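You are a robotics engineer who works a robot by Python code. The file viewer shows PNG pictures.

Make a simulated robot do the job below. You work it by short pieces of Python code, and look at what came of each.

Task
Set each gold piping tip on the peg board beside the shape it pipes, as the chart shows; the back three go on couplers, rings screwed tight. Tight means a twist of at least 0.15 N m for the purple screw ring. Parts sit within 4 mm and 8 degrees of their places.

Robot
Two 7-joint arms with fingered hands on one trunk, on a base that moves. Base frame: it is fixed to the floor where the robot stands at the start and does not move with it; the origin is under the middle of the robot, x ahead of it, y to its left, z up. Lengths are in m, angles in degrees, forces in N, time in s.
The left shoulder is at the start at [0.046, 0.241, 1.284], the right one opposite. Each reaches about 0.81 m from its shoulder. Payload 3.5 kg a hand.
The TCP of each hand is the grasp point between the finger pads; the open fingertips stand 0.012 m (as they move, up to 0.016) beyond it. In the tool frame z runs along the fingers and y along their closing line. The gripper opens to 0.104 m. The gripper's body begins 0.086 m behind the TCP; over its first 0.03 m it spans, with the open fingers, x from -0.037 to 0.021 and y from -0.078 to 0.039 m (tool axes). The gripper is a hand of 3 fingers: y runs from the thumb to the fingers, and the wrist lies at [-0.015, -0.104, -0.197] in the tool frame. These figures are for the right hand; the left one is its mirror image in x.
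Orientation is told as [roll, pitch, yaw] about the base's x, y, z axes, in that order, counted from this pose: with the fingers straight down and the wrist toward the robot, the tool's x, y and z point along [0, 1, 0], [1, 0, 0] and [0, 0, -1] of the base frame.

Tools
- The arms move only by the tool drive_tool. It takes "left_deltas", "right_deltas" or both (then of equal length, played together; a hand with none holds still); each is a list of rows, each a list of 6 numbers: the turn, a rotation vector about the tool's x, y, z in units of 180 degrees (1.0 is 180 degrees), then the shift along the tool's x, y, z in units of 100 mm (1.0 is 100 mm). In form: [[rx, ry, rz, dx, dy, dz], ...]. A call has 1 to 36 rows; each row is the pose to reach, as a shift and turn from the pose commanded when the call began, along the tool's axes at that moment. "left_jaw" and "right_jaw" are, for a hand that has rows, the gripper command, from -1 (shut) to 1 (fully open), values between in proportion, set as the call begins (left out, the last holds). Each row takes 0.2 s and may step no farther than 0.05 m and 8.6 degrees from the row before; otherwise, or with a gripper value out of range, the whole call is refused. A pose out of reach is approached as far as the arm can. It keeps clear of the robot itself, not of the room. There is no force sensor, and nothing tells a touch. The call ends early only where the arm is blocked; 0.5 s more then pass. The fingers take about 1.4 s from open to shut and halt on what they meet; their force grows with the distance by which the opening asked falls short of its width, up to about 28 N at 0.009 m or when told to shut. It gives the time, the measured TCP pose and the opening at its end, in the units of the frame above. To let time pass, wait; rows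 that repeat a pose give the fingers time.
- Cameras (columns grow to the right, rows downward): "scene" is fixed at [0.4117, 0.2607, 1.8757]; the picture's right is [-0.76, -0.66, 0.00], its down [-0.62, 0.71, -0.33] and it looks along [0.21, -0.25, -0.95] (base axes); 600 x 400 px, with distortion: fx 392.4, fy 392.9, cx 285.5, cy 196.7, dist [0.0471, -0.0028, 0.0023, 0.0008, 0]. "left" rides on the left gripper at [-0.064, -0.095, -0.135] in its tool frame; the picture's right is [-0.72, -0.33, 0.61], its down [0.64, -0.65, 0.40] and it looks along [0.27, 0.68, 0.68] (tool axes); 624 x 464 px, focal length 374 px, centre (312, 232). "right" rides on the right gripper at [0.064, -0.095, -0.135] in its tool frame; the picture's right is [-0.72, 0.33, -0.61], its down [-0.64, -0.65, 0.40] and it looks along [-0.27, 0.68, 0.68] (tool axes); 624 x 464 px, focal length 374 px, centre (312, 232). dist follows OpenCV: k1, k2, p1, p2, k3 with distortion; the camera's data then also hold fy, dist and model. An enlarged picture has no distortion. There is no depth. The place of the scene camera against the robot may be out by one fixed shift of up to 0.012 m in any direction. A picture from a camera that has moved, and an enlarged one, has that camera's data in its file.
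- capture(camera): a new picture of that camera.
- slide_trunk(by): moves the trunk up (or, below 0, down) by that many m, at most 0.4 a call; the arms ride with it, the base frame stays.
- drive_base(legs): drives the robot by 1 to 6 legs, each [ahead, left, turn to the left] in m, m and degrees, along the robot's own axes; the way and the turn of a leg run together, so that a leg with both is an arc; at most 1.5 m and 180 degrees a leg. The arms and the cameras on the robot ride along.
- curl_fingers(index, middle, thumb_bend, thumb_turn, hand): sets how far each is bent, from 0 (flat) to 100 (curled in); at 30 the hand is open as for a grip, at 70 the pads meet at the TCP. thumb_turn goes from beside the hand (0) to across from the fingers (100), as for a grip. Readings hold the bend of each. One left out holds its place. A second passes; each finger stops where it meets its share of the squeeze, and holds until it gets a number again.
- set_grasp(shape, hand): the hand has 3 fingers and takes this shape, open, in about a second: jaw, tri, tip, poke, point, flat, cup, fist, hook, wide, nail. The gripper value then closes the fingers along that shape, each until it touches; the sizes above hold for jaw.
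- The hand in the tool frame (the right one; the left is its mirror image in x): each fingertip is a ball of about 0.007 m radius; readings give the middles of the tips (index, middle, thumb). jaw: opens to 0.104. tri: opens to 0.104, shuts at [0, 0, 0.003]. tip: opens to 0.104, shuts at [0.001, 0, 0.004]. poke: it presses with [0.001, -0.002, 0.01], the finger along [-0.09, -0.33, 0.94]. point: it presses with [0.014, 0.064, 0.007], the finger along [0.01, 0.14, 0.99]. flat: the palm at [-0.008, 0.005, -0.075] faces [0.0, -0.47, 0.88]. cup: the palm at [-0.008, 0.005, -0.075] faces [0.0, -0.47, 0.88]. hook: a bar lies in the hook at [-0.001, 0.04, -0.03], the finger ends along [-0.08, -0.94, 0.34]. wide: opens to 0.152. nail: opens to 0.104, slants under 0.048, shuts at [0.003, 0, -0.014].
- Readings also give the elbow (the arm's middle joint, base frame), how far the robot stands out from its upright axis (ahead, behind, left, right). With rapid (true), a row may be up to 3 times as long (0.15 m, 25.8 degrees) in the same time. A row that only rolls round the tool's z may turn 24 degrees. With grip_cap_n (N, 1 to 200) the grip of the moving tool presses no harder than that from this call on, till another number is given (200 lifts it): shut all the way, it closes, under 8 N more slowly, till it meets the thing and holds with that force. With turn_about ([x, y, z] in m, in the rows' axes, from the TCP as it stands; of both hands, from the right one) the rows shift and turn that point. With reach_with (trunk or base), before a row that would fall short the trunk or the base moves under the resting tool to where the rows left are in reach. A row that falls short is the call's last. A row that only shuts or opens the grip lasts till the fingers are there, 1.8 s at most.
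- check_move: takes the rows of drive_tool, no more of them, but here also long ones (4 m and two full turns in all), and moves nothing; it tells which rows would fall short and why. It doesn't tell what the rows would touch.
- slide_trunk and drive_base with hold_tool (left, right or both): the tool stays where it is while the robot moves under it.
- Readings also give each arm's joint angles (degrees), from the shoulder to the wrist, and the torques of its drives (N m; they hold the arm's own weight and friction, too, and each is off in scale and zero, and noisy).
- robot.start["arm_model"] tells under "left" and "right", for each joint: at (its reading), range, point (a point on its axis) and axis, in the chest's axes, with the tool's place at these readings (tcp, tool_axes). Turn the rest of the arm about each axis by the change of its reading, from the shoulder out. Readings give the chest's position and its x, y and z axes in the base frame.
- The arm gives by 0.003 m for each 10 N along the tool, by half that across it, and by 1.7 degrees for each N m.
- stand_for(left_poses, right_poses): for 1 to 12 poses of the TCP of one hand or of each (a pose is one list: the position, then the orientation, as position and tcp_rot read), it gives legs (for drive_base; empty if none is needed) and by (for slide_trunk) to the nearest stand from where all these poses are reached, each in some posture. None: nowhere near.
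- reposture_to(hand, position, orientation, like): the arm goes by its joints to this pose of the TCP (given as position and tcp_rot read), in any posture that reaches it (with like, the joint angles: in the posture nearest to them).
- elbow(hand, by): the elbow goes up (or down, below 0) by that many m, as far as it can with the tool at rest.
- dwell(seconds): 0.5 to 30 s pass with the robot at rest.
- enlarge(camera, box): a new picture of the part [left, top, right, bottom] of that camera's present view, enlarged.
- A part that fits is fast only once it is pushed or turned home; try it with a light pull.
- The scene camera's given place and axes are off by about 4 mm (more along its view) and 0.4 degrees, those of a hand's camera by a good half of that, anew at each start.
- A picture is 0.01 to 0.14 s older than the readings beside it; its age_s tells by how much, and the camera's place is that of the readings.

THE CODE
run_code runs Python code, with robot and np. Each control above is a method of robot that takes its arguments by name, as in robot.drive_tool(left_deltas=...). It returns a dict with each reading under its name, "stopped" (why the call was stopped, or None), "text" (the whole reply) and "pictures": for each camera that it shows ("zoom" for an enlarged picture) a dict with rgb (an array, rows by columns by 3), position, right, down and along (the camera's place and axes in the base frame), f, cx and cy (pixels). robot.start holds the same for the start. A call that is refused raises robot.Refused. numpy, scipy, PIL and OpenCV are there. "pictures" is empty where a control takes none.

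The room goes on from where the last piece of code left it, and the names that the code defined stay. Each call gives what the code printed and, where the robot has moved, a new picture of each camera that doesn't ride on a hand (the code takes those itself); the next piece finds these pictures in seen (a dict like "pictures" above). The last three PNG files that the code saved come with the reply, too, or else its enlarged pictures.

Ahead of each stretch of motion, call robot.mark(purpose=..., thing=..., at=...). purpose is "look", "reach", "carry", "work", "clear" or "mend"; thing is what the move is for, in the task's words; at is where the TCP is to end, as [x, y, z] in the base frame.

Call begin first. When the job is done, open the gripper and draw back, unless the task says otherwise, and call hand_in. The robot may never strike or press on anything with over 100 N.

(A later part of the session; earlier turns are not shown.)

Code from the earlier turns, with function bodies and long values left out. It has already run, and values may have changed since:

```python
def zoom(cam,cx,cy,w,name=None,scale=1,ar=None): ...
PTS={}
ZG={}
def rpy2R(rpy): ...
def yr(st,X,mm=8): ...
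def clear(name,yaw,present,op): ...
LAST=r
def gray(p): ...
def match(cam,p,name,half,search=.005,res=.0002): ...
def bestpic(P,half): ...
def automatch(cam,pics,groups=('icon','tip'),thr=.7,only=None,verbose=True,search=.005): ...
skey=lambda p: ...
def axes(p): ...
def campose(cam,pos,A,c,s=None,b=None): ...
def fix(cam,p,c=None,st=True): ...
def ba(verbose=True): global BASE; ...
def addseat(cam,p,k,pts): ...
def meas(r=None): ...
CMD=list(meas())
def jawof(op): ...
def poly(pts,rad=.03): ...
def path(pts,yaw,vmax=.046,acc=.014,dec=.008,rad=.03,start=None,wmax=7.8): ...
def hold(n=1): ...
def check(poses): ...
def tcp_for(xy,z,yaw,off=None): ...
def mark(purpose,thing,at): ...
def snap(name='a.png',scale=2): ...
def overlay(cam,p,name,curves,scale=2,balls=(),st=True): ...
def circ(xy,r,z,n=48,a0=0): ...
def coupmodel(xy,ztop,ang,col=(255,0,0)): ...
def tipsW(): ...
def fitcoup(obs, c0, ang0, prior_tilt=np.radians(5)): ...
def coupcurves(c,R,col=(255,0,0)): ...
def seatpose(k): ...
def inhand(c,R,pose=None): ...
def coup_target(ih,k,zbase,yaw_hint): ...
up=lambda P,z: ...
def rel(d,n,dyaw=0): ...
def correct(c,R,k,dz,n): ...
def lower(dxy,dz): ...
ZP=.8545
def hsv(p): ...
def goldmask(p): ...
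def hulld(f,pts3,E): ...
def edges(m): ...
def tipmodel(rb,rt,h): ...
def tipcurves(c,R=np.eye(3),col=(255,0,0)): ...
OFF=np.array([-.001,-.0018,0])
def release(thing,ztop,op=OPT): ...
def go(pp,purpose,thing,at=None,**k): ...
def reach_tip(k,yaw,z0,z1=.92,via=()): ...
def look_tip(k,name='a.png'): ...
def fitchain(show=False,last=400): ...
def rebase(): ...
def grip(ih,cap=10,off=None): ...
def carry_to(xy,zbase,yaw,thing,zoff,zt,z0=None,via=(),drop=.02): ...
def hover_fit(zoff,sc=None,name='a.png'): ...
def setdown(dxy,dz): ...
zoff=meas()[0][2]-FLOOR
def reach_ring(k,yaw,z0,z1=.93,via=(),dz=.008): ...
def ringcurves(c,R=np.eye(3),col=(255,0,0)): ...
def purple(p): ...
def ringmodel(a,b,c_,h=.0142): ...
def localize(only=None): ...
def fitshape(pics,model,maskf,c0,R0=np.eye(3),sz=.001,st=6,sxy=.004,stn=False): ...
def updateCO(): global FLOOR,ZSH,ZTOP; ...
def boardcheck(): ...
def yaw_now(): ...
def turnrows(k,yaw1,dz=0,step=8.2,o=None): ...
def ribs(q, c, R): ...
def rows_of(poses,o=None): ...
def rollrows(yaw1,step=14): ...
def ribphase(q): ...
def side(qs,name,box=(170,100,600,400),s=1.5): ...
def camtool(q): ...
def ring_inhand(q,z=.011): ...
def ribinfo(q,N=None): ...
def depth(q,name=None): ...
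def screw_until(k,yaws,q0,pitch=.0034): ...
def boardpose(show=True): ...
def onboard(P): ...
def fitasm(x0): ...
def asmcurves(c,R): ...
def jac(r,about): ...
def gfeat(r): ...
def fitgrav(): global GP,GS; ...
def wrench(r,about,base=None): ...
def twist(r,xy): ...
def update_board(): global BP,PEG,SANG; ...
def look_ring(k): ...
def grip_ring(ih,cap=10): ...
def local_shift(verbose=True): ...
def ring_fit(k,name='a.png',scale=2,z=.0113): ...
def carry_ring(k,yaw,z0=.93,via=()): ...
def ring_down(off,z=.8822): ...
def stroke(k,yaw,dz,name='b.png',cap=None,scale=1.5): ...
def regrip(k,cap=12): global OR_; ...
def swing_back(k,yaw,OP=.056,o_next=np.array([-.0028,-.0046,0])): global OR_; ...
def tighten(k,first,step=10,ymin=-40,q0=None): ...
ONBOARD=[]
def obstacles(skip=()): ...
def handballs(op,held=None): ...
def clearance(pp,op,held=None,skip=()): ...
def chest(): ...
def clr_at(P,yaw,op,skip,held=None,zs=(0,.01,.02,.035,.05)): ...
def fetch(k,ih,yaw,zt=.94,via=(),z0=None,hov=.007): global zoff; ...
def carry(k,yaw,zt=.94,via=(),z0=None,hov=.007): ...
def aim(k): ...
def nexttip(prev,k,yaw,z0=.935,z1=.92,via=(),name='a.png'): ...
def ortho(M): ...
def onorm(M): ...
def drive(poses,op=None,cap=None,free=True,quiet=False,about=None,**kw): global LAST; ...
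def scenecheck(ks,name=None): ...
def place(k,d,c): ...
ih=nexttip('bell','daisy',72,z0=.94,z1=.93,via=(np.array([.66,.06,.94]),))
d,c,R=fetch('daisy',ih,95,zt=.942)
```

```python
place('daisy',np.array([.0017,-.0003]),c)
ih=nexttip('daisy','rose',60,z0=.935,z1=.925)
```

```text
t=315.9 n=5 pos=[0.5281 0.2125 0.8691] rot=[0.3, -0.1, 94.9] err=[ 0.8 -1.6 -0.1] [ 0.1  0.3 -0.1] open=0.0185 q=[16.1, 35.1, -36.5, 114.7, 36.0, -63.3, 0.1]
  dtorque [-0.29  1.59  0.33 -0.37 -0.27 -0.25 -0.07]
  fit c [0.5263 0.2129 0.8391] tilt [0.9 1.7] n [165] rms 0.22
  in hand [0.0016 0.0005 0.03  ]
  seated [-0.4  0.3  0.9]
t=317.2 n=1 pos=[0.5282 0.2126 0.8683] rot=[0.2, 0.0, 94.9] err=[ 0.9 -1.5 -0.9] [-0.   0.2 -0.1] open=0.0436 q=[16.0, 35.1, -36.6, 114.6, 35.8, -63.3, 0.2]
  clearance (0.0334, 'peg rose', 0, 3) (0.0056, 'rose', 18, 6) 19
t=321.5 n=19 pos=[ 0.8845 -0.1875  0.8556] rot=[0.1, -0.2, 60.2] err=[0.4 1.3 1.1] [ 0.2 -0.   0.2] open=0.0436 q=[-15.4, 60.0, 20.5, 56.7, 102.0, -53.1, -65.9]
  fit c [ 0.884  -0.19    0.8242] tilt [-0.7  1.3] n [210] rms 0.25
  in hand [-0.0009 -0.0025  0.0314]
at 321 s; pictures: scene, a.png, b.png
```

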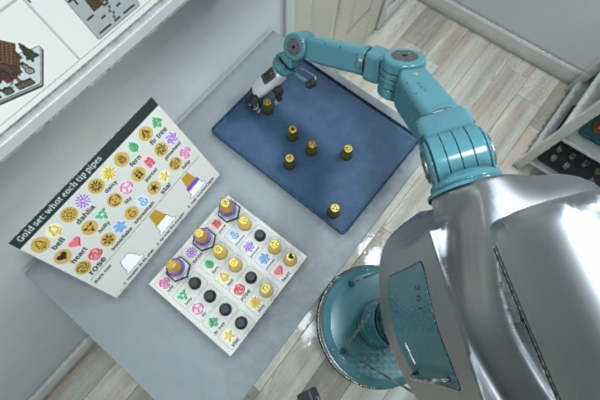

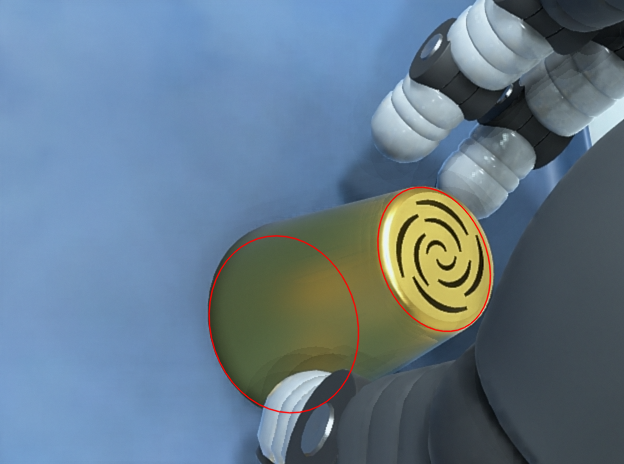

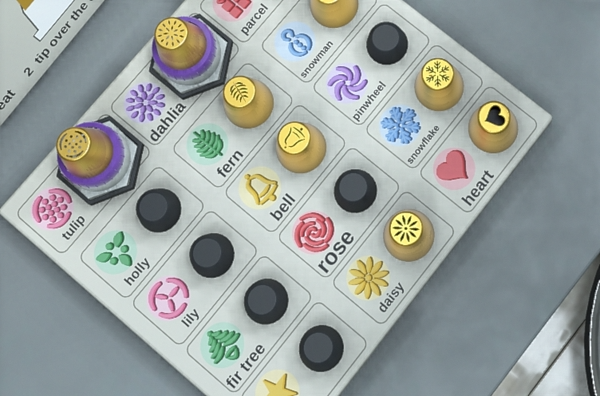

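```python
d,c,R=fetch('rose',ih,88,zt=.945)
```

```text
t=322.8 n=1 pos=[ 0.8844 -0.1875  0.8556] rot=[0.1, -0.2, 60.2] err=[0.2 1.2 1.1] [ 0.2 -0.   0.2] open=0.0233 q=[-15.4, 60.0, 20.6, 56.8, 101.9, -53.1, -65.8]
   [[0.0063, 0.0162, 0.0044], [-0.0113, 0.0151, 0.0043], [-0.0009, -0.0243, 0.0027]]
  clearance (0.0176, 'on daisy', 17, 10) 18
t=327.1 n=18 pos=[0.5781 0.2162 0.8979] rot=[-0.3, -0.2, 87.9] err=[ 0.5 -0.8 -0.7] [ 0.2 -0.3 -0.1] open=0.0206 q=[21.7, 40.3, -36.0, 114.4, 38.8, -64.2, 7.1]
  fit c [0.5781 0.2138 0.8677] tilt [-1.2 -0.8] n [170] rms 0.26
  in hand [ 0.     -0.0025  0.0302]
  local shift [-0.9 -0.1] n 1
  to peg [-0.5  1.2] base z 0.87 by arm [-0.5  0.8]
at 327 s; pictures: scene, a.png
```

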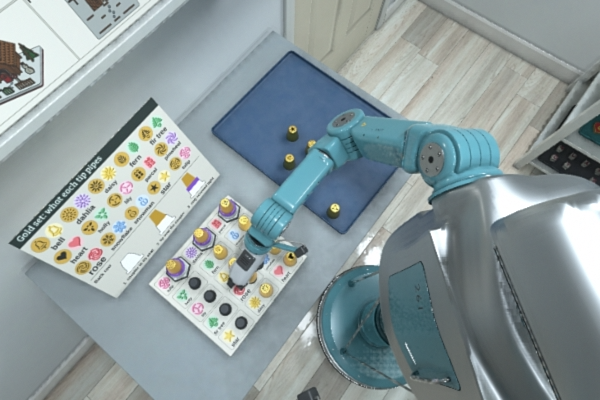

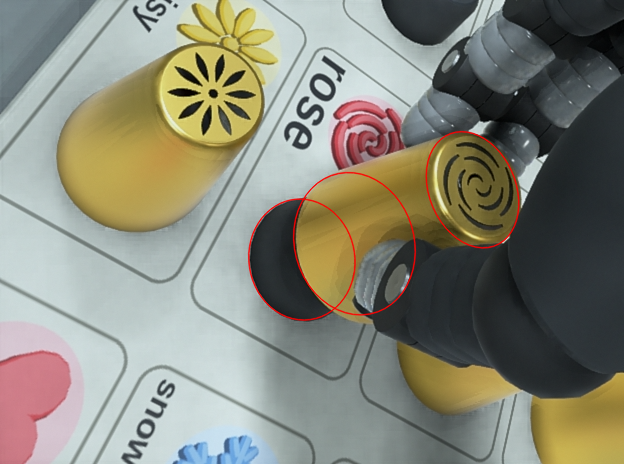

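```python
place('rose',d*.8,c)
ih=nexttip('rose','star',80,z0=.94,z1=.93)
```

```text
t=328.5 n=5 pos=[0.5769 0.2171 0.8703] rot=[-0.3, -0.1, 87.9] err=[-0.3 -0.9 -0.1] [ 0.1 -0.3 -0.1] open=0.0206 q=[20.1, 39.0, -37.2, 110.5, 37.1, -60.2, 5.5]
  dtorque [-0.22 -0.08 -0.36  0.57 -0.13 -0.03  0.01]
  fit c [0.5779 0.2146 0.8397] tilt [-0.7 -0.4] n [164] rms 0.25
  in hand [-0.001  -0.0025  0.0306]
  seated [-0.5 -0.5  1.5]
t=329.9 n=1 pos=[0.5773 0.217  0.8705] rot=[-0.5, -0.1, 88.0] err=[ 0.1 -1.   0.1] [ 0.1 -0.5  0. ] open=0.0424 q=[20.1, 39.0, -37.2, 110.5, 37.1, -60.2, 5.5]
  clearance (0.0274, 'on bell', 0, 3) (0.0045, 'on rose', 0, 6) 17
t=333.9 n=17 pos=[ 0.7679 -0.1705  0.8538] rot=[-0.1, -0.2, 80.2] err=[-0.4 -0.5 -0.7] [ 0.2 -0.1  0.2] open=0.0423 q=[-26.9, 100.4, -42.9, 84.6, 36.7, 33.6, 36.5]
  fit c [ 0.7682 -0.1724  0.8242] tilt [-0.1 -0.1] n [196] rms 0.26
  in hand [-0.0006 -0.0019  0.0296]
at 334 s; pictures: scene, a.png, b.png
```

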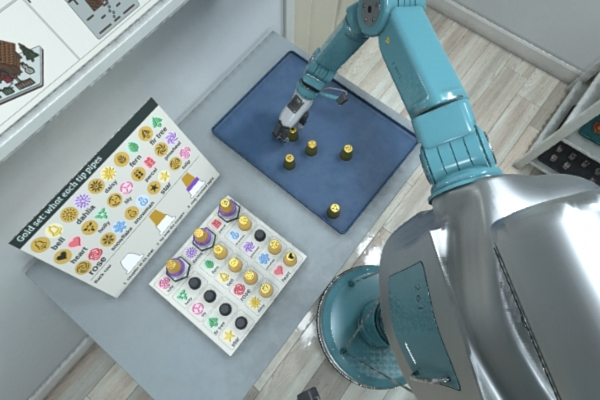

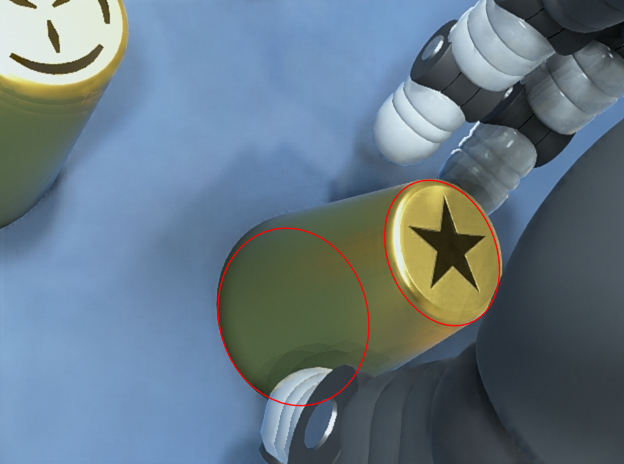

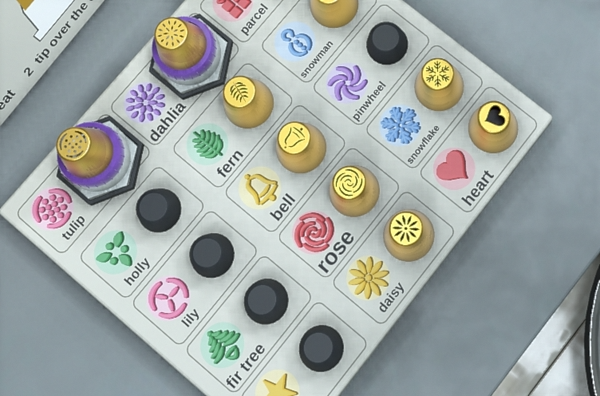

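```python
print(LAST['right_elbow'],LAST["right joints allow a turn about the tool's z of"],LAST['chest position'])
print([(j['range']) for j in robot.start['arm_model']['right']['joints']] if 'joints' in robot.start['arm_model']['right'] else robot.start['arm_model']['right'])
for yaw in (70,80,90):
    g=np.r_[PEG['star'][:2],ZG['peg']+.007+.028]-rpy2R([0,0,yaw])@OFF
    pp=path([up(CMD[0],.945),up(g,.945),g],yaw)
    print(yaw,check(pp+[(up(g,.868),pp[-1][1])]))
```

```text
[0.6438, -0.2849, 1.3045] [20.0, -20.0] [0.1887, 0.0103, 1.286]
{'at': [23.0, 54.52, -8.26, 143.81, 47.44, -101.43, 46.11], 'range': [[-66.0, 170.0], [-23.0, 147.0], [-147.0, 147.0], [2.0, 144.0], [-164.0, 164.0], [-115.0, 115.0], [-172.0, 172.0]], 'point': [[0.02, -0.1735, 0.0], [0.02, -0.2405, 0.0], [0.0405, -0.3142, -0.0483], [0.1159, -0.4837, -0.1531], [0.1759, -0.4327, -0.1026], [0.2482, -0.2989, 0.0102], [0.2843, -0.2989, -0.0313]], 'axis': [[0.0, -1.0, 0.0], [-0.9205, 0.0, -0.3907], [0.2268, -0.8143, -0.5343], [-0.1826, -0.5745, 0.7979], [0.3818, 0.7064, 0.596], [0.5439, -0.6931, 0.4731], [0.6568, 0.0006, -0.7541]], 'slides': [False, False, False, False, False, False, False], 'tcp': [0.3663, -0.2837, -0.1792], 'tool_axes': [[-0.0006, 1.0, 0.0002], [0.9975, 0.0006, 0.0707], [0.0707, 0.0003, -0.9975]]}
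70 every row is in reach
right fingertips at the last pose, as now bent (base frame): [[0.526, 0.344, 0.864], [0.543, 0.337, 0.864], [0.512, 0.286, 0.865]]
80 every row is in reach
right fingertips at the last pose, as now bent (base frame): [[0.521, 0.344, 0.864], [0.538, 0.341, 0.864], [0.516, 0.285, 0.865]]
90 every row is in reach
right fingertips at the last pose, as now bent (base frame): [[0.515, 0.343, 0.864], [0.533, 0.343, 0.864], [0.521, 0.284, 0.865]]
at 334 s; pictures: scene
```

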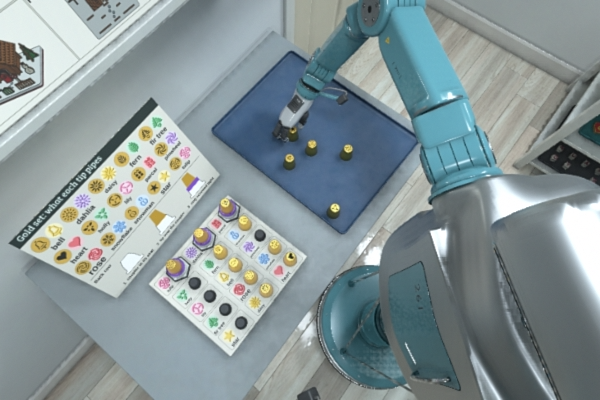

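```python
d,c,R=fetch('star',ih,80,zt=.945)
```

```text
t=335.2 n=1 pos=[ 0.7681 -0.1703  0.8542] rot=[-0.2, -0.2, 80.2] err=[-0.2 -0.2 -0.3] [ 0.2 -0.2  0.2] open=0.0236 q=[-26.7, 100.5, -43.0, 84.7, 36.9, 33.5, 36.3]
   [[0.0063, 0.0177, 0.0042], [-0.0113, 0.0185, 0.0042], [-0.0001, -0.0219, 0.003]]
  clearance (0.0241, 'peg fir', 18, 16) 19
t=339.4 n=19 pos=[0.5203 0.3139 0.8967] rot=[-0.1, 0.0, 80.0] err=[-1.1 -0.2 -0.5] [-0.  -0.1 -0. ] open=0.0206 q=[37.1, 25.1, -53.5, 103.1, 24.9, -69.0, 27.8]
  fit c [0.5212 0.3103 0.8668] tilt [-1.5  0.4] n [134] rms 0.26
  in hand [-0.0015 -0.0034  0.0299]
  to peg [0.8 1.9] base z 0.8691 by arm [1.1 0.2]
at 339 s; pictures: scene, a.png
```

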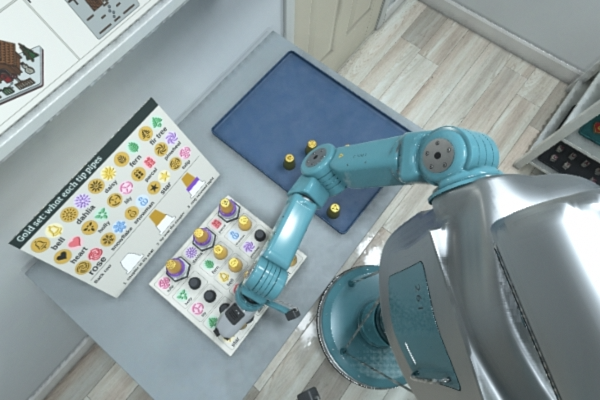

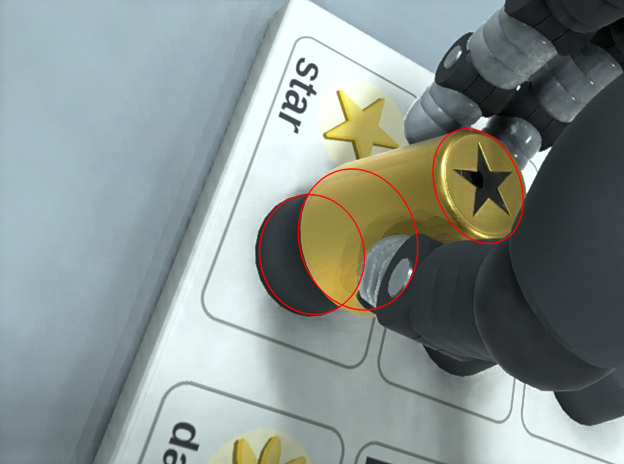

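```python
place('star',np.array([.0007,.001]),c)
ih=nexttip('star','fir',88,z0=.935,z1=.93)
```

```text
t=340.8 n=5 pos=[0.5216 0.3146 0.8708] rot=[0.0, -0.1, 80.1] err=[-0.4 -0.5  0.9] [ 0.1 -0.   0.1] open=0.0206 q=[36.1, 24.8, -55.3, 99.1, 23.6, -64.2, 27.8]
  dtorque [ 0.97  0.46  0.38 -1.13 -0.28 -0.04 -0.12]
  fit c [0.5201 0.3137 0.841 ] tilt [-0.1  2.7] n [143] rms 0.28
  in hand [ 0.0013 -0.0012  0.0298]
  seated [-2.   1.6  2.7]
t=342.1 n=1 pos=[0.5233 0.3157 0.8699] rot=[-0.1, -0.1, 80.0] err=[ 1.3  0.6 -0. ] [ 0.1 -0.1 -0. ] open=0.0424 q=[36.2, 24.8, -55.3, 99.0, 23.6, -64.1, 27.8]
  clearance (0.0197, 'lily', 16, 7) (0.0043, 'on star', 0, 6) 17
t=346.3 n=17 pos=[ 0.7156 -0.0954  0.8541] rot=[-0.1, 0.2, 88.0] err=[ 0.  -0.4 -0.4] [-0.2 -0.1  0. ] open=0.0427 q=[60.1, 95.8, -110.2, 99.8, 162.5, -17.5, -104.5]
  fit c [ 0.717  -0.0965  0.8243] tilt [-1.7  1.6] n [217] rms 0.23
  in hand [-0.0014 -0.001   0.0298]
at 346 s; pictures: scene, a.png, b.png
```

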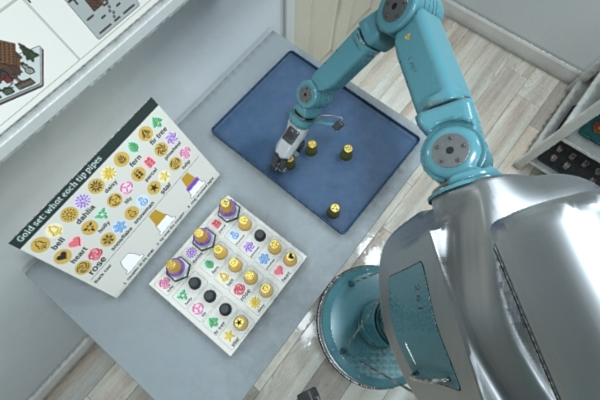

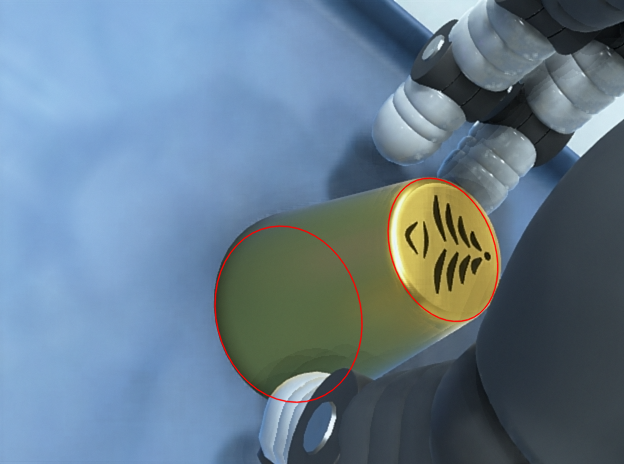

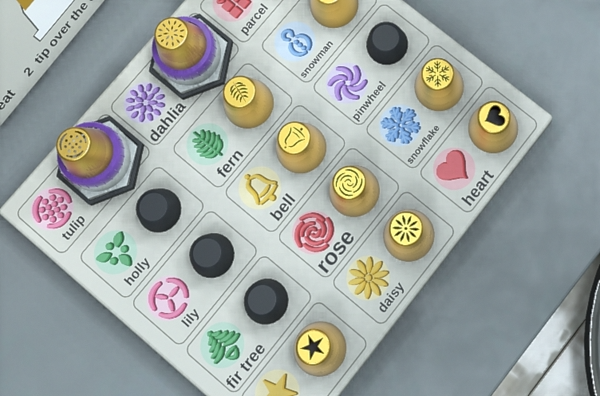

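```python
print(LAST['right_elbow'],LAST["right joints allow a turn about the tool's z of"])
scenecheck(['snowman','snowflake','bell','rose','daisy','star'],'c.png')
boardpose()
for yaw in (80,88,100):
    g=np.r_[PEG['fir'][:2],ZG['peg']+.007+.028]-rpy2R([0,0,yaw])@OFF
    pp=path([up(CMD[0],.945),up(g,.945),g],yaw)
    print(yaw,check(pp+[(up(g,.868),pp[-1][1])]))
```

```text
[0.6181, -0.324, 1.2777] [40.0, -160.0]
  fit c [0.6859 0.1215 0.8382] tilt [0.8 2.4] n [49] rms 0.26
snowman off [-0.8  1.3  0. ]
  fit c [0.5825 0.117  0.8382] tilt [1.8 1.5] n [46] rms 0.25
snowflake off [-0.9  1.8  0. ]
  fit c [0.629  0.2186 0.8382] tilt [0.7 2.5] n [46] rms 0.25
bell off [-1.3  0.9  0. ]
  fit c [0.5778 0.2157 0.8382] tilt [0.2 2.6] n [43] rms 0.22
rose off [-0.7  0.5  0. ]
  fit c [0.5261 0.2132 0.8382] tilt [0.3 3.3] n [43] rms 0.29
daisy off [-0.6  0.5  0. ]
  fit c [0.5213 0.3124 0.8382] tilt [-1.   2.7] n [40] rms 0.21
star off [-0.8  0.2  0. ]
board turn -0.73 shift [ 1.5678 -1.7712] n 19 res 0.16167447437620552
80 every row is in reach
right fingertips at the last pose, as now bent (base frame): [[0.573, 0.346, 0.864], [0.59, 0.343, 0.864], [0.569, 0.286, 0.865]]
88 every row is in reach
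right fingertips at the last pose, as now bent (base frame): [[0.569, 0.346, 0.864], [0.586, 0.345, 0.864], [0.573, 0.285, 0.865]]
100 every row is in reach
right fingertips at the last pose, as now bent (base frame): [[0.562, 0.344, 0.864], [0.579, 0.347, 0.864], [0.58, 0.286, 0.865]]
at 346 s; pictures: scene, c.png
```

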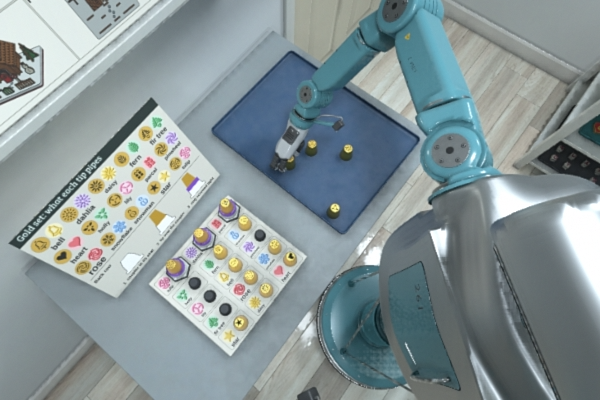

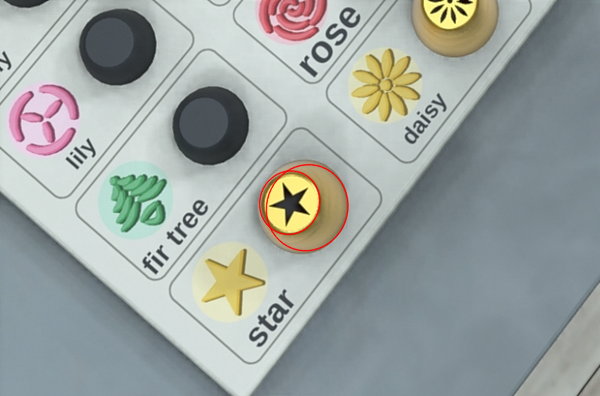

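```python
d,c,R=fetch('fir',ih,85,zt=.945)
```

```text
t=347.6 n=1 pos=[ 0.7154 -0.0954  0.8545] rot=[-0.1, 0.2, 88.0] err=[-0.2 -0.4  0. ] [-0.2 -0.1  0. ] open=0.0223 q=[59.9, 95.9, -110.0, 99.9, 162.3, -17.5, -104.2]
   [[0.0064, 0.0197, 0.0042], [-0.0111, 0.0175, 0.0039], [-0.0002, -0.0216, 0.0029]]
  clearance (0.0183, 'on star', 16, 10) 17
t=351.5 n=17 pos=[0.5741 0.3191 0.8984] rot=[0.0, -0.1, 85.1] err=[0.6 2.5 0.9] [ 0.1 -0.   0.1] open=0.0214 q=[45.0, 31.5, -57.5, 95.6, 38.9, -59.1, 18.8]
  fit c [0.5744 0.3166 0.8683] tilt [-1.   0.6] n [141] rms 0.24
  in hand [-0.0005 -0.0025  0.0301]
  to peg [-0.  -1.9] base z 0.8706 by arm [-0.6 -2.5]
at 352 s; pictures: scene, a.png
```

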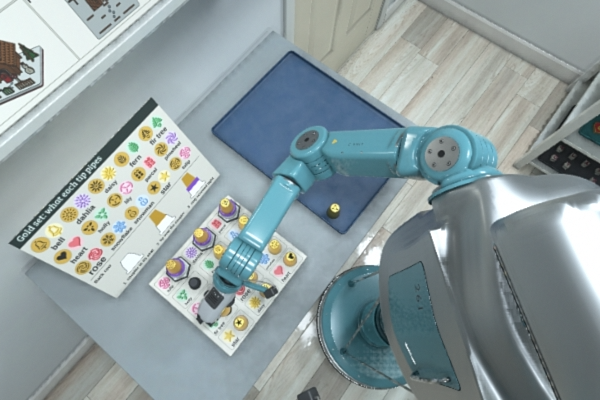

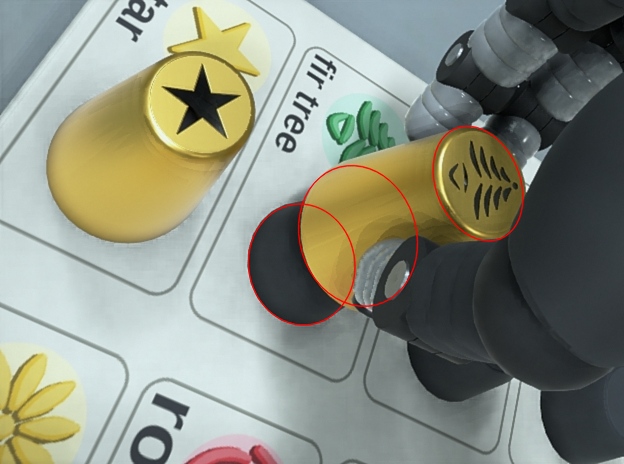

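```python
place('fir',d*.8,c)
ih=nexttip('fir','lily',70,z0=.94,z1=.93)
print(LAST['right_elbow'])
```

```text
t=352.9 n=5 pos=[0.5725 0.3144 0.8686] rot=[0.0, -0.1, 85.1] err=[-1.  -0.8 -0.2] [ 0.1 -0.   0.1] open=0.021 q=[43.3, 31.2, -59.4, 92.5, 37.3, -54.6, 18.7]
  dtorque [-0.32  0.13 -0.18  0.11  0.02 -0.12  0.  ]
  fit c [0.5739 0.3163 0.8384] tilt [0.6 0.9] n [158] rms 0.25
  in hand [-0.0013  0.002   0.0302]
  seated [-0.4  1.6  0.2]
t=354.3 n=1 pos=[0.5727 0.3142 0.8687] rot=[0.0, -0.1, 85.1] err=[-0.8 -1.  -0.1] [ 0.1 -0.   0.1] open=0.0418 q=[43.3, 31.2, -59.4, 92.5, 37.3, -54.7, 18.8]
  clearance (0.0286, 'peg lily', 0, 3) (0.0056, 'lily', 17, 6) 18
t=358.3 n=18 pos=[ 0.6971 -0.1689  0.8543] rot=[0.1, -0.2, 69.9] err=[ 1.1  1.4 -0.2] [ 0.2  0.  -0.1] open=0.0421 q=[73.3, 107.9, -129.6, 105.2, 12.1, 11.1, 50.9]
  fit c [ 0.6953 -0.1737  0.8242] tilt [-0.4  0.5] n [181] rms 0.26
  in hand [-0.     -0.0052  0.03  ]
[0.5708, -0.3649, 1.2932]
at 358 s; pictures: scene, a.png, b.png
```

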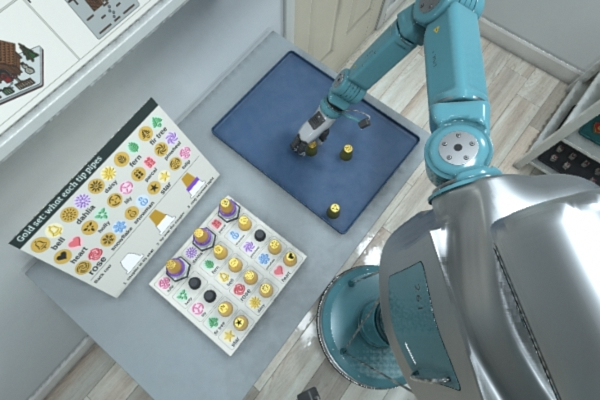

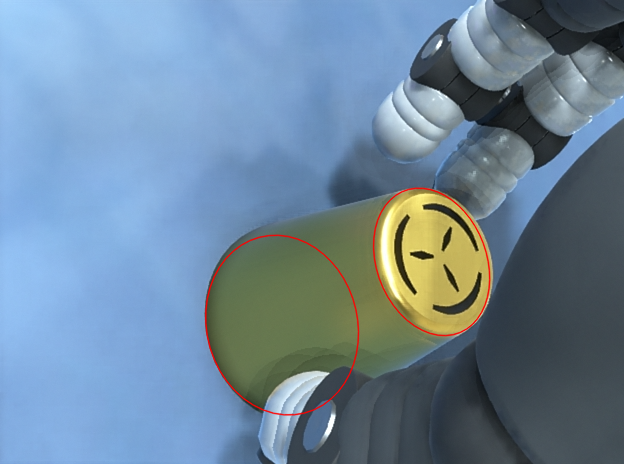

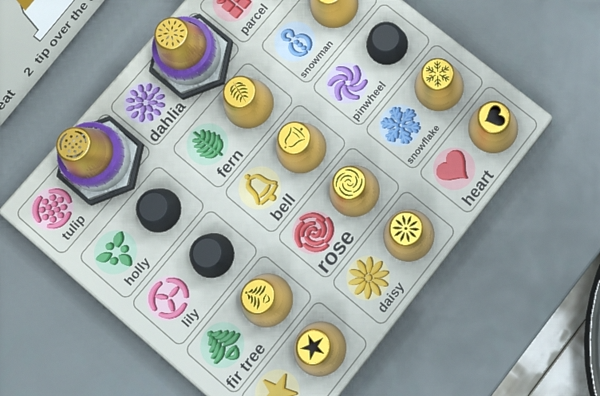

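```python
g=np.r_[PEG['lily'][:2],ZG['peg']+.007+.028]-rpy2R([0,0,80])@OFF
pp=path([up(CMD[0],.945),up(g,.945),g],80); t_=check(pp); print(t_); assert t_.startswith('every')
d,c,R=fetch('lily',ih,80,zt=.945)
```

```text
every row is in reach
right fingertips at the last pose, as now bent (base frame): [[0.625, 0.349, 0.893], [0.641, 0.346, 0.893], [0.62, 0.289, 0.894]]
t=359.1 n=2 pos=[ 0.694  -0.1718  0.854 ] rot=[0.1, -0.2, 70.0] err=[-0.3  0.8 -0.5] [0.2 0.  0. ] open=0.0224 q=[73.8, 108.5, -130.3, 105.5, 12.1, 11.2, 50.4]
   [[0.0065, 0.0183, 0.0046], [-0.0113, 0.0199, 0.004], [0.0001, -0.0211, 0.0043]]
  clearance (0.0179, 'on fir', 17, 10) 18
t=363.1 n=18 pos=[0.6251 0.3191 0.8962] rot=[0.1, -0.1, 80.2] err=[-0.1  0.  -0.8] [0.1 0.1 0.2] open=0.0197 q=[40.4, 28.2, -44.3, 89.4, 37.9, -61.9, 10.1]
  fit c [0.6286 0.3179 0.8669] tilt [-0.1  2.3] n [141] rms 0.22
  in hand [-0.0037 -0.0006  0.0293]
  to peg [-2.8 -0.8] base z 0.8692 by arm [ 0. -0.]
at 363 s; pictures: scene, a.png
```

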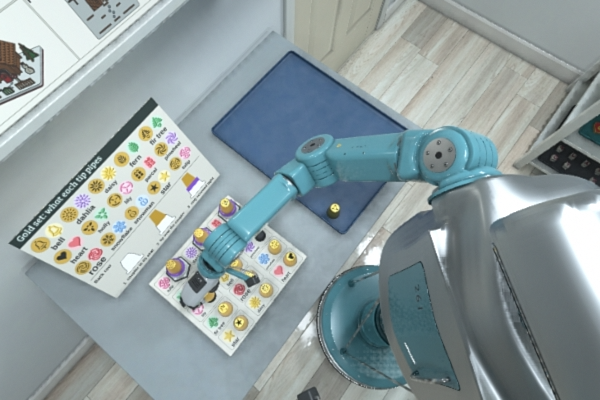

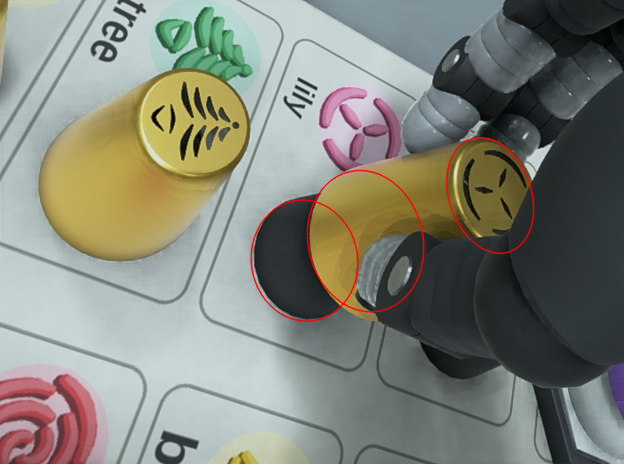

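```python
place('lily',np.array([-.0025,-.0004]),c)
ih=nexttip('lily','pinwheel',88,z0=.94,z1=.93)
print(LAST['right_elbow'])
```

```text
t=364.5 n=5 pos=[0.623  0.3174 0.8698] rot=[0.2, -0.1, 80.1] err=[ 0.4 -1.3  0.2] [0.1 0.2 0.1] open=0.0198 q=[38.5, 27.2, -45.0, 86.2, 36.6, -58.1, 9.2]
  dtorque [ 0.47  0.16 -0.4  -0.72  0.02 -0.15 -0.12]
  fit c [0.6253 0.3177 0.8404] tilt [0.8 3.8] n [134] rms 0.25
  in hand [-0.0023  0.0006  0.0294]
  seated [-0.5  0.5  2.1]
t=366.0 n=1 pos=[0.6233 0.3174 0.8697] rot=[0.2, -0.1, 80.1] err=[ 0.7 -1.3  0.1] [0.1 0.2 0.1] open=0.0418 q=[38.5, 27.2, -45.0, 86.2, 36.6, -58.0, 9.2]
  clearance (0.0273, 'on fir', 0, 6) (0.0056, 'pinwheel', 18, 6) 19
t=370.1 n=19 pos=[ 0.6108 -0.2258  0.8534] rot=[0.0, 0.1, 87.8] err=[ 1.3  0.3 -1.1] [-0.1  0.  -0.2] open=0.042 q=[74.0, 117.0, -138.1, 107.6, -4.3, 23.0, 42.7]
  fit c [ 0.61   -0.2274  0.8243] tilt [-1.1  1. ] n [187] rms 0.25
  in hand [ 0.0008 -0.0015  0.0291]
[0.527, -0.3948, 1.3091]
at 370 s; pictures: scene, a.png, b.png
```

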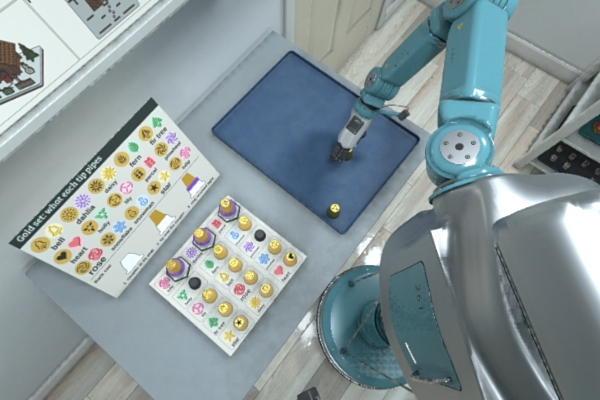

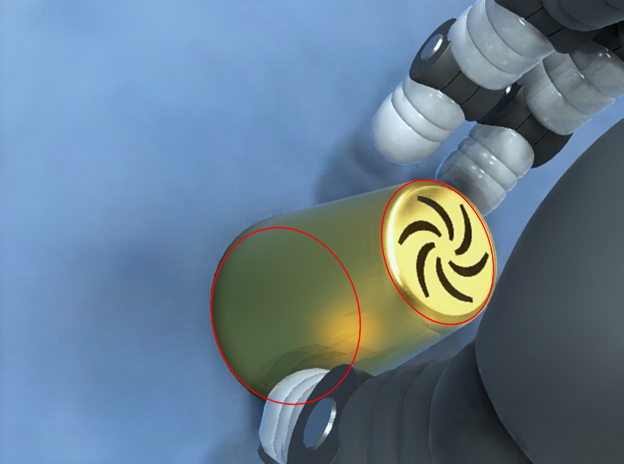

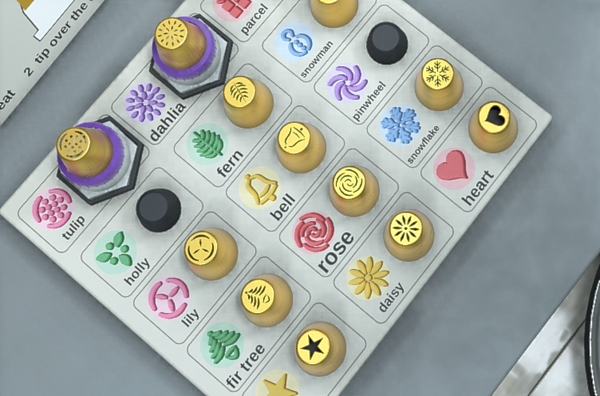

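```python
g=np.r_[PEG['pinwheel'][:2],ZG['peg']+.007+.028]-rpy2R([0,0,96])@OFF
pp=path([up(CMD[0],.94),up(g,.94),g],96); t_=check(pp+[(up(g,.868),pp[-1][1])]); print(t_); assert t_.startswith('every')
d,c,R=fetch('pinwheel',ih,96,zt=.94)
```

```text
every row is in reach
right fingertips at the last pose, as now bent (base frame): [[0.624, 0.147, 0.864], [0.642, 0.149, 0.864], [0.637, 0.089, 0.865]]
t=371.0 n=2 pos=[ 0.6089 -0.2268  0.8547] rot=[0.0, 0.1, 87.8] err=[ 0.8 -1.   0.2] [-0.1  0.  -0.2] open=0.0228 q=[73.9, 117.2, -138.2, 107.9, -4.4, 22.8, 42.6]
   [[0.0061, 0.0204, 0.0042], [-0.0109, 0.0202, 0.0043], [-0.0002, -0.02, 0.0044]]
  clearance (0.0175, 'on snowflake', 13, 10) 14
t=374.3 n=14 pos=[0.6337 0.1212 0.899 ] rot=[-0.3, 0.0, 96.0] err=[-0.2  1.8  1.3] [ 0.  -0.3 -0. ] open=0.0221 q=[-65.4, 123.4, 19.8, 115.2, -4.0, -8.7, 89.8]
  fit c [0.6356 0.1209 0.8689] tilt [-1.3  0.5] n [154] rms 0.25
  in hand [-0.0017 -0.0005  0.0301]
  to peg [-0.5 -3.2] base z 0.8712 by arm [ 0.2 -1.8]
at 374 s; pictures: scene, a.png
```

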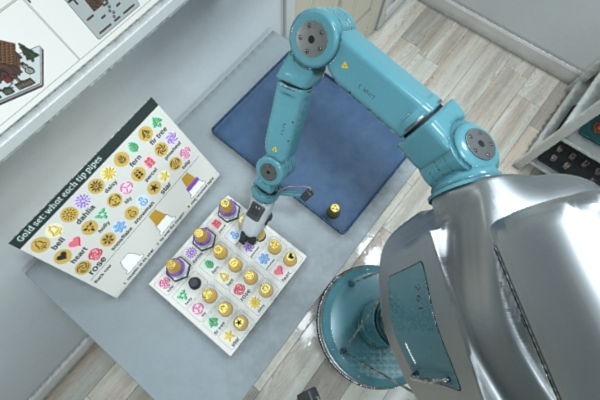

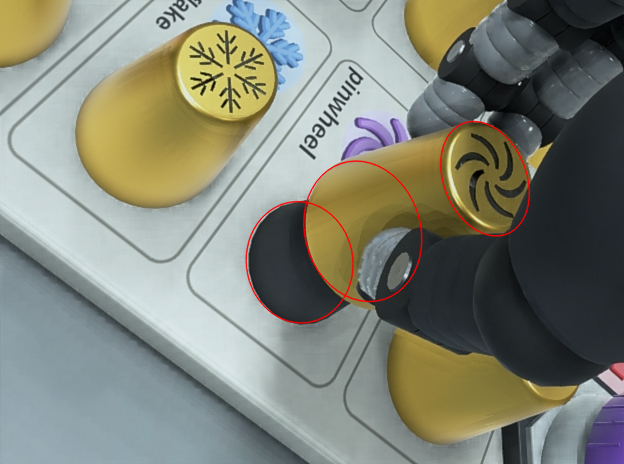

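```python
P,T=CMD; dxy=np.array([-.0003,-.0025]); dz=ZG['icon']+.0013-c[2]
sd=[(P+np.r_[dxy*a,dz*b],T) for a,b in ((.7,.08),(1,.3),(1,.6),(1,.87),(1,1))]
print(check(sd))
for yaw in (90,100,110,120,130,140,150):
    g=tcp_for(PTS['tip:holly'],ZP,yaw)
    pp=path([up(sd[-1][0],.935),up(g,.925),g],yaw,start=sd[-1])
    print(yaw,len(pp),check(sd+pp)[:300])
print(LAST['right_elbow'])
```

```text
every row is in reach
right fingertips at the last pose, as now bent (base frame): [[0.626, 0.134, 0.864], [0.642, 0.137, 0.864], [0.635, 0.099, 0.865]]
90 12 every row is in reach
right fingertips at the last pose, as now bent (base frame): [[0.522, -0.047, 0.85], [0.539, -0.046, 0.85], [0.528, -0.083, 0.851]]
100 12 every row is in reach
right fingertips at the last pose, as now bent (base frame): [[0.518, -0.049, 0.85], [0.535, -0.045, 0.85], [0.531, -0.083, 0.851]]
110 12 every row is in reach
right fingertips at the last pose, as now bent (base frame): [[0.516, -0.051, 0.85], [0.531, -0.044, 0.85], [0.533, -0.082, 0.851]]
120 12 every row is in reach
right fingertips at the last pose, as now bent (base frame): [[0.513, -0.053, 0.85], [0.527, -0.044, 0.85], [0.536, -0.081, 0.851]]
130 12 every row is in reach
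right fingertips at the last pose, as now bent (base frame): [[0.511, -0.056, 0.85], [0.523, -0.045, 0.85], [0.538, -0.08, 0.851]]
140 13 every row is in reach
right fingertips at the last pose, as now bent (base frame): [[0.509, -0.06, 0.85], [0.519, -0.046, 0.85], [0.541, -0.078, 0.851]]
150 14 every row is in reach
right fingertips at the last pose, as now bent (base frame): [[0.508, -0.063, 0.85], [0.516, -0.048, 0.85], [0.542, -0.076, 0.851]]
[0.6861, -0.1495, 1.3219]
at 374 s; pictures: scene
```

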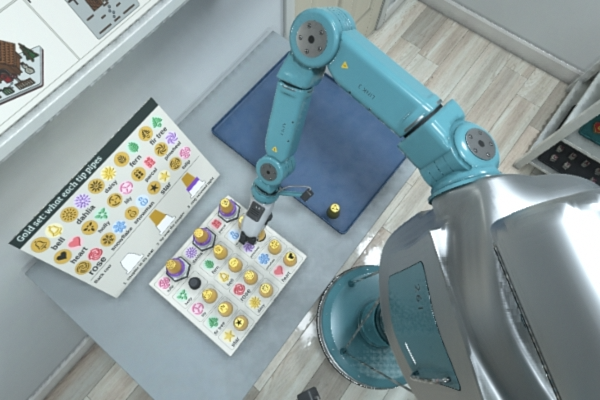

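```python
g=tcp_for(PTS['tip:holly'],ZP,120)
pp=path([up(sd[-1][0],.935),up(g,.925),g],120,start=sd[-1])
g2=np.r_[PEG['holly'][:2],ZG['peg']+.007+.028]-rpy2R([0,0,102])@OFF
pp2=path([up(g,.945),up(g2,.945),g2],102,start=pp[-1])
t_=check([sd[-1]]+pp+pp2+[(up(g2,.868),pp2[-1][1])]); print(len(pp2),t_); assert t_.startswith('every')
place('pinwheel',dxy,c)
ih=nexttip('pinwheel','holly',120,z0=.935,z1=.925)
print(LAST['right_elbow'],LAST['chest position'])
```

```text
16 every row is in reach
right fingertips at the last pose, as now bent (base frame): [[0.667, 0.338, 0.864], [0.683, 0.342, 0.864], [0.68, 0.304, 0.865]]
t=375.8 n=5 pos=[0.6333 0.1157 0.8694] rot=[-0.4, -0.1, 96.0] err=[-0.3 -1.2  1. ] [ 0.1 -0.4  0. ] open=0.0221 q=[-65.6, 146.7, 0.1, 112.3, -62.0, -28.6, 163.3]
  dtorque [ 2.25  0.16 -2.41 -0.65  0.12 -0.5   0.  ]
  fit c [0.6355 0.1181 0.8393] tilt [-0.5  0.7] n [148] rms 0.24
  in hand [-0.0022  0.0021  0.0301]
  seated [0.5 0.4 1.1]
t=377.1 n=1 pos=[0.6334 0.1153 0.8695] rot=[0.0, 0.3, 96.0] err=[-0.2 -1.6  1.1] [-0.3 -0.   0. ] open=0.0427 q=[-65.5, 146.3, 0.4, 112.0, -62.8, -27.6, 164.0]
  clearance (0.0277, 'on snowflake', 0, 0) (0.0056, 'holly', 11, 6) 12
t=380.0 n=12 pos=[ 0.526  -0.0648  0.8543] rot=[-0.2, 0.1, 120.0] err=[-1.2  0.9 -0.2] [ 0.  -0.2  0. ] open=0.0426 q=[-6.7, 94.1, -55.5, 127.1, -81.9, 5.7, 114.1]
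  fit c [ 0.5297 -0.0669  0.8242] tilt [-0.6 -0.1] n [186] rms 0.25
  in hand [-0.002  -0.0036  0.0301]
[0.632, -0.3038, 1.2766] [0.189, 0.0106, 1.2866]
at 380 s; pictures: scene, a.png, b.png
```

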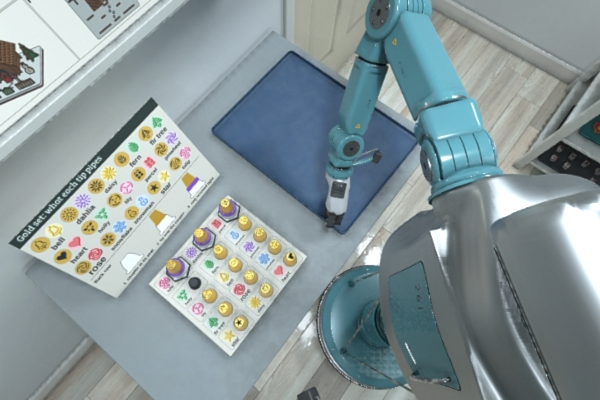

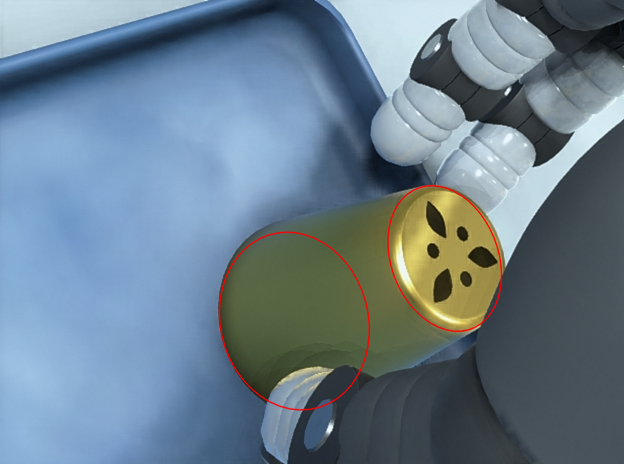

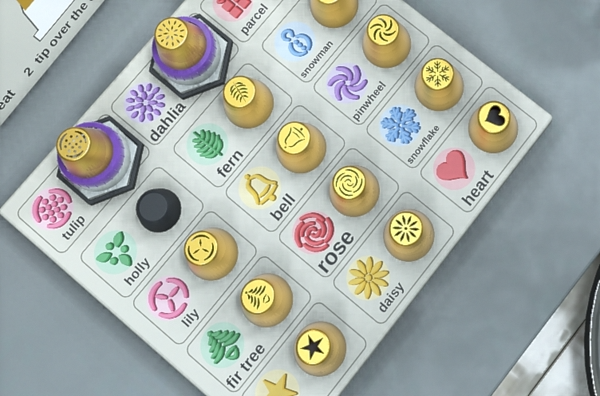

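```python
g2=np.r_[PEG['holly'][:2],ZG['peg']+.007+.028]-rpy2R([0,0,96])@OFF
pp2=path([up(CMD[0],.948),up(g2,.948),g2],96)
t_=check(pp2+[(up(g2,.868),pp2[-1][1]),(up(g2,.96),pp2[-1][1])]); print(len(pp2),t_); assert t_.startswith('every')
d,c,R=fetch('holly',ih,96,zt=.948)
print(LAST['right_elbow'])
```

```text
16 every row is in reach
right fingertips at the last pose, as now bent (base frame): [[0.668, 0.35, 0.956], [0.685, 0.351, 0.956], [0.68, 0.292, 0.957]]
t=380.8 n=2 pos=[ 0.5291 -0.0657  0.8537] rot=[-0.3, 0.2, 120.0] err=[ 0.5  0.8 -0.8] [-0.  -0.4  0. ] open=0.0279 q=[-6.1, 94.5, -56.0, 127.1, -79.1, 5.7, 111.5]
   [[0.0066, 0.0204, 0.0044], [-0.0117, 0.0201, 0.0039], [0.0, -0.0224, 0.0034]]
  clearance (0.0144, 'asm tulip', 15, 16) 16
t=384.8 n=16 pos=[0.6777 0.3226 0.8955] rot=[-0.2, -0.2, 96.0] err=[ 1.   1.  -1.2] [ 0.2 -0.2 -0. ] open=0.0226 q=[44.3, 25.0, -35.3, 71.4, -124.3, 61.9, 153.1]
  fit c [0.6771 0.3213 0.8664] tilt [-0.7 -1.4] n [168] rms 0.23
  in hand [ 0.0008 -0.0013  0.029 ]
  local shift [-0.8  0.1] n 1
  to peg [-0.1 -1.2] base z 0.8687 by arm [-1. -1.]
[0.6014, -0.0404, 1.0872]
at 385 s; pictures: scene, a.png
```

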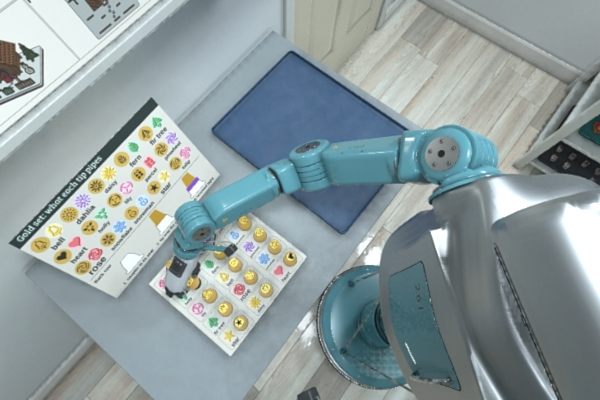

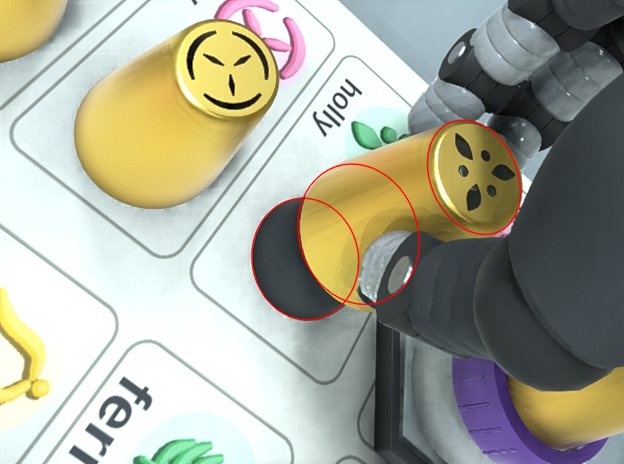

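```python
place('holly',d*.8,c)
END=np.array([.68,-.03,1.03])
release('holly piping tip',.97); ONBOARD.append('holly')
pp=path([up(CMD[0],.985),END],90)
print(clearance(pp,.044,skip=('on holly',)),len(pp))
go(pp,'clear','holly piping tip')
update_board()
zoom('scene',228,275,190,'a.png',scale=2); zoom('scene',205,238,110,'b.png',scale=2);
```

```text
t=386.1 n=5 pos=[0.6767 0.3201 0.8697] rot=[-0.2, -0.3, 96.0] err=[ 0.1 -0.6 -0.1] [ 0.3 -0.2  0. ] open=0.0226 q=[43.0, 23.8, -35.6, 67.6, -124.1, 58.5, 150.1]
  dtorque [ 0.23 -0.77 -0.51 -0.23 -0.02  0.16  0.02]
  fit c [0.6766 0.3202 0.8404] tilt [ 0.4 -0.6] n [173] rms 0.19
  in hand [ 0.0002 -0.0001  0.0293]
  seated [-1.3  0.2  2.1]
t=387.5 n=1 pos=[0.6767 0.3202 0.8698] rot=[-0.2, -0.3, 96.0] err=[ 0.1 -0.5  0. ] [ 0.3 -0.2  0. ] open=0.0419 q=[43.0, 23.8, -35.6, 67.6, -124.2, 58.5, 150.2]
(0.0265, 'asm tulip', 0, 3) 15
t=391.0 n=15 pos=[ 0.6794 -0.0277  1.029 ] rot=[0.0, -0.2, 89.9] err=[-0.6  2.3 -1. ] [ 0.2 -0.  -0.1] open=0.0423 q=[-29.2, 51.6, 45.9, 127.0, -94.3, 80.1, 150.5]
board turn -0.73 shift [ 1.5682 -1.771 ] n 19 res 0.15877187826984773
at 391 s; pictures: scene, a.png, b.png
```

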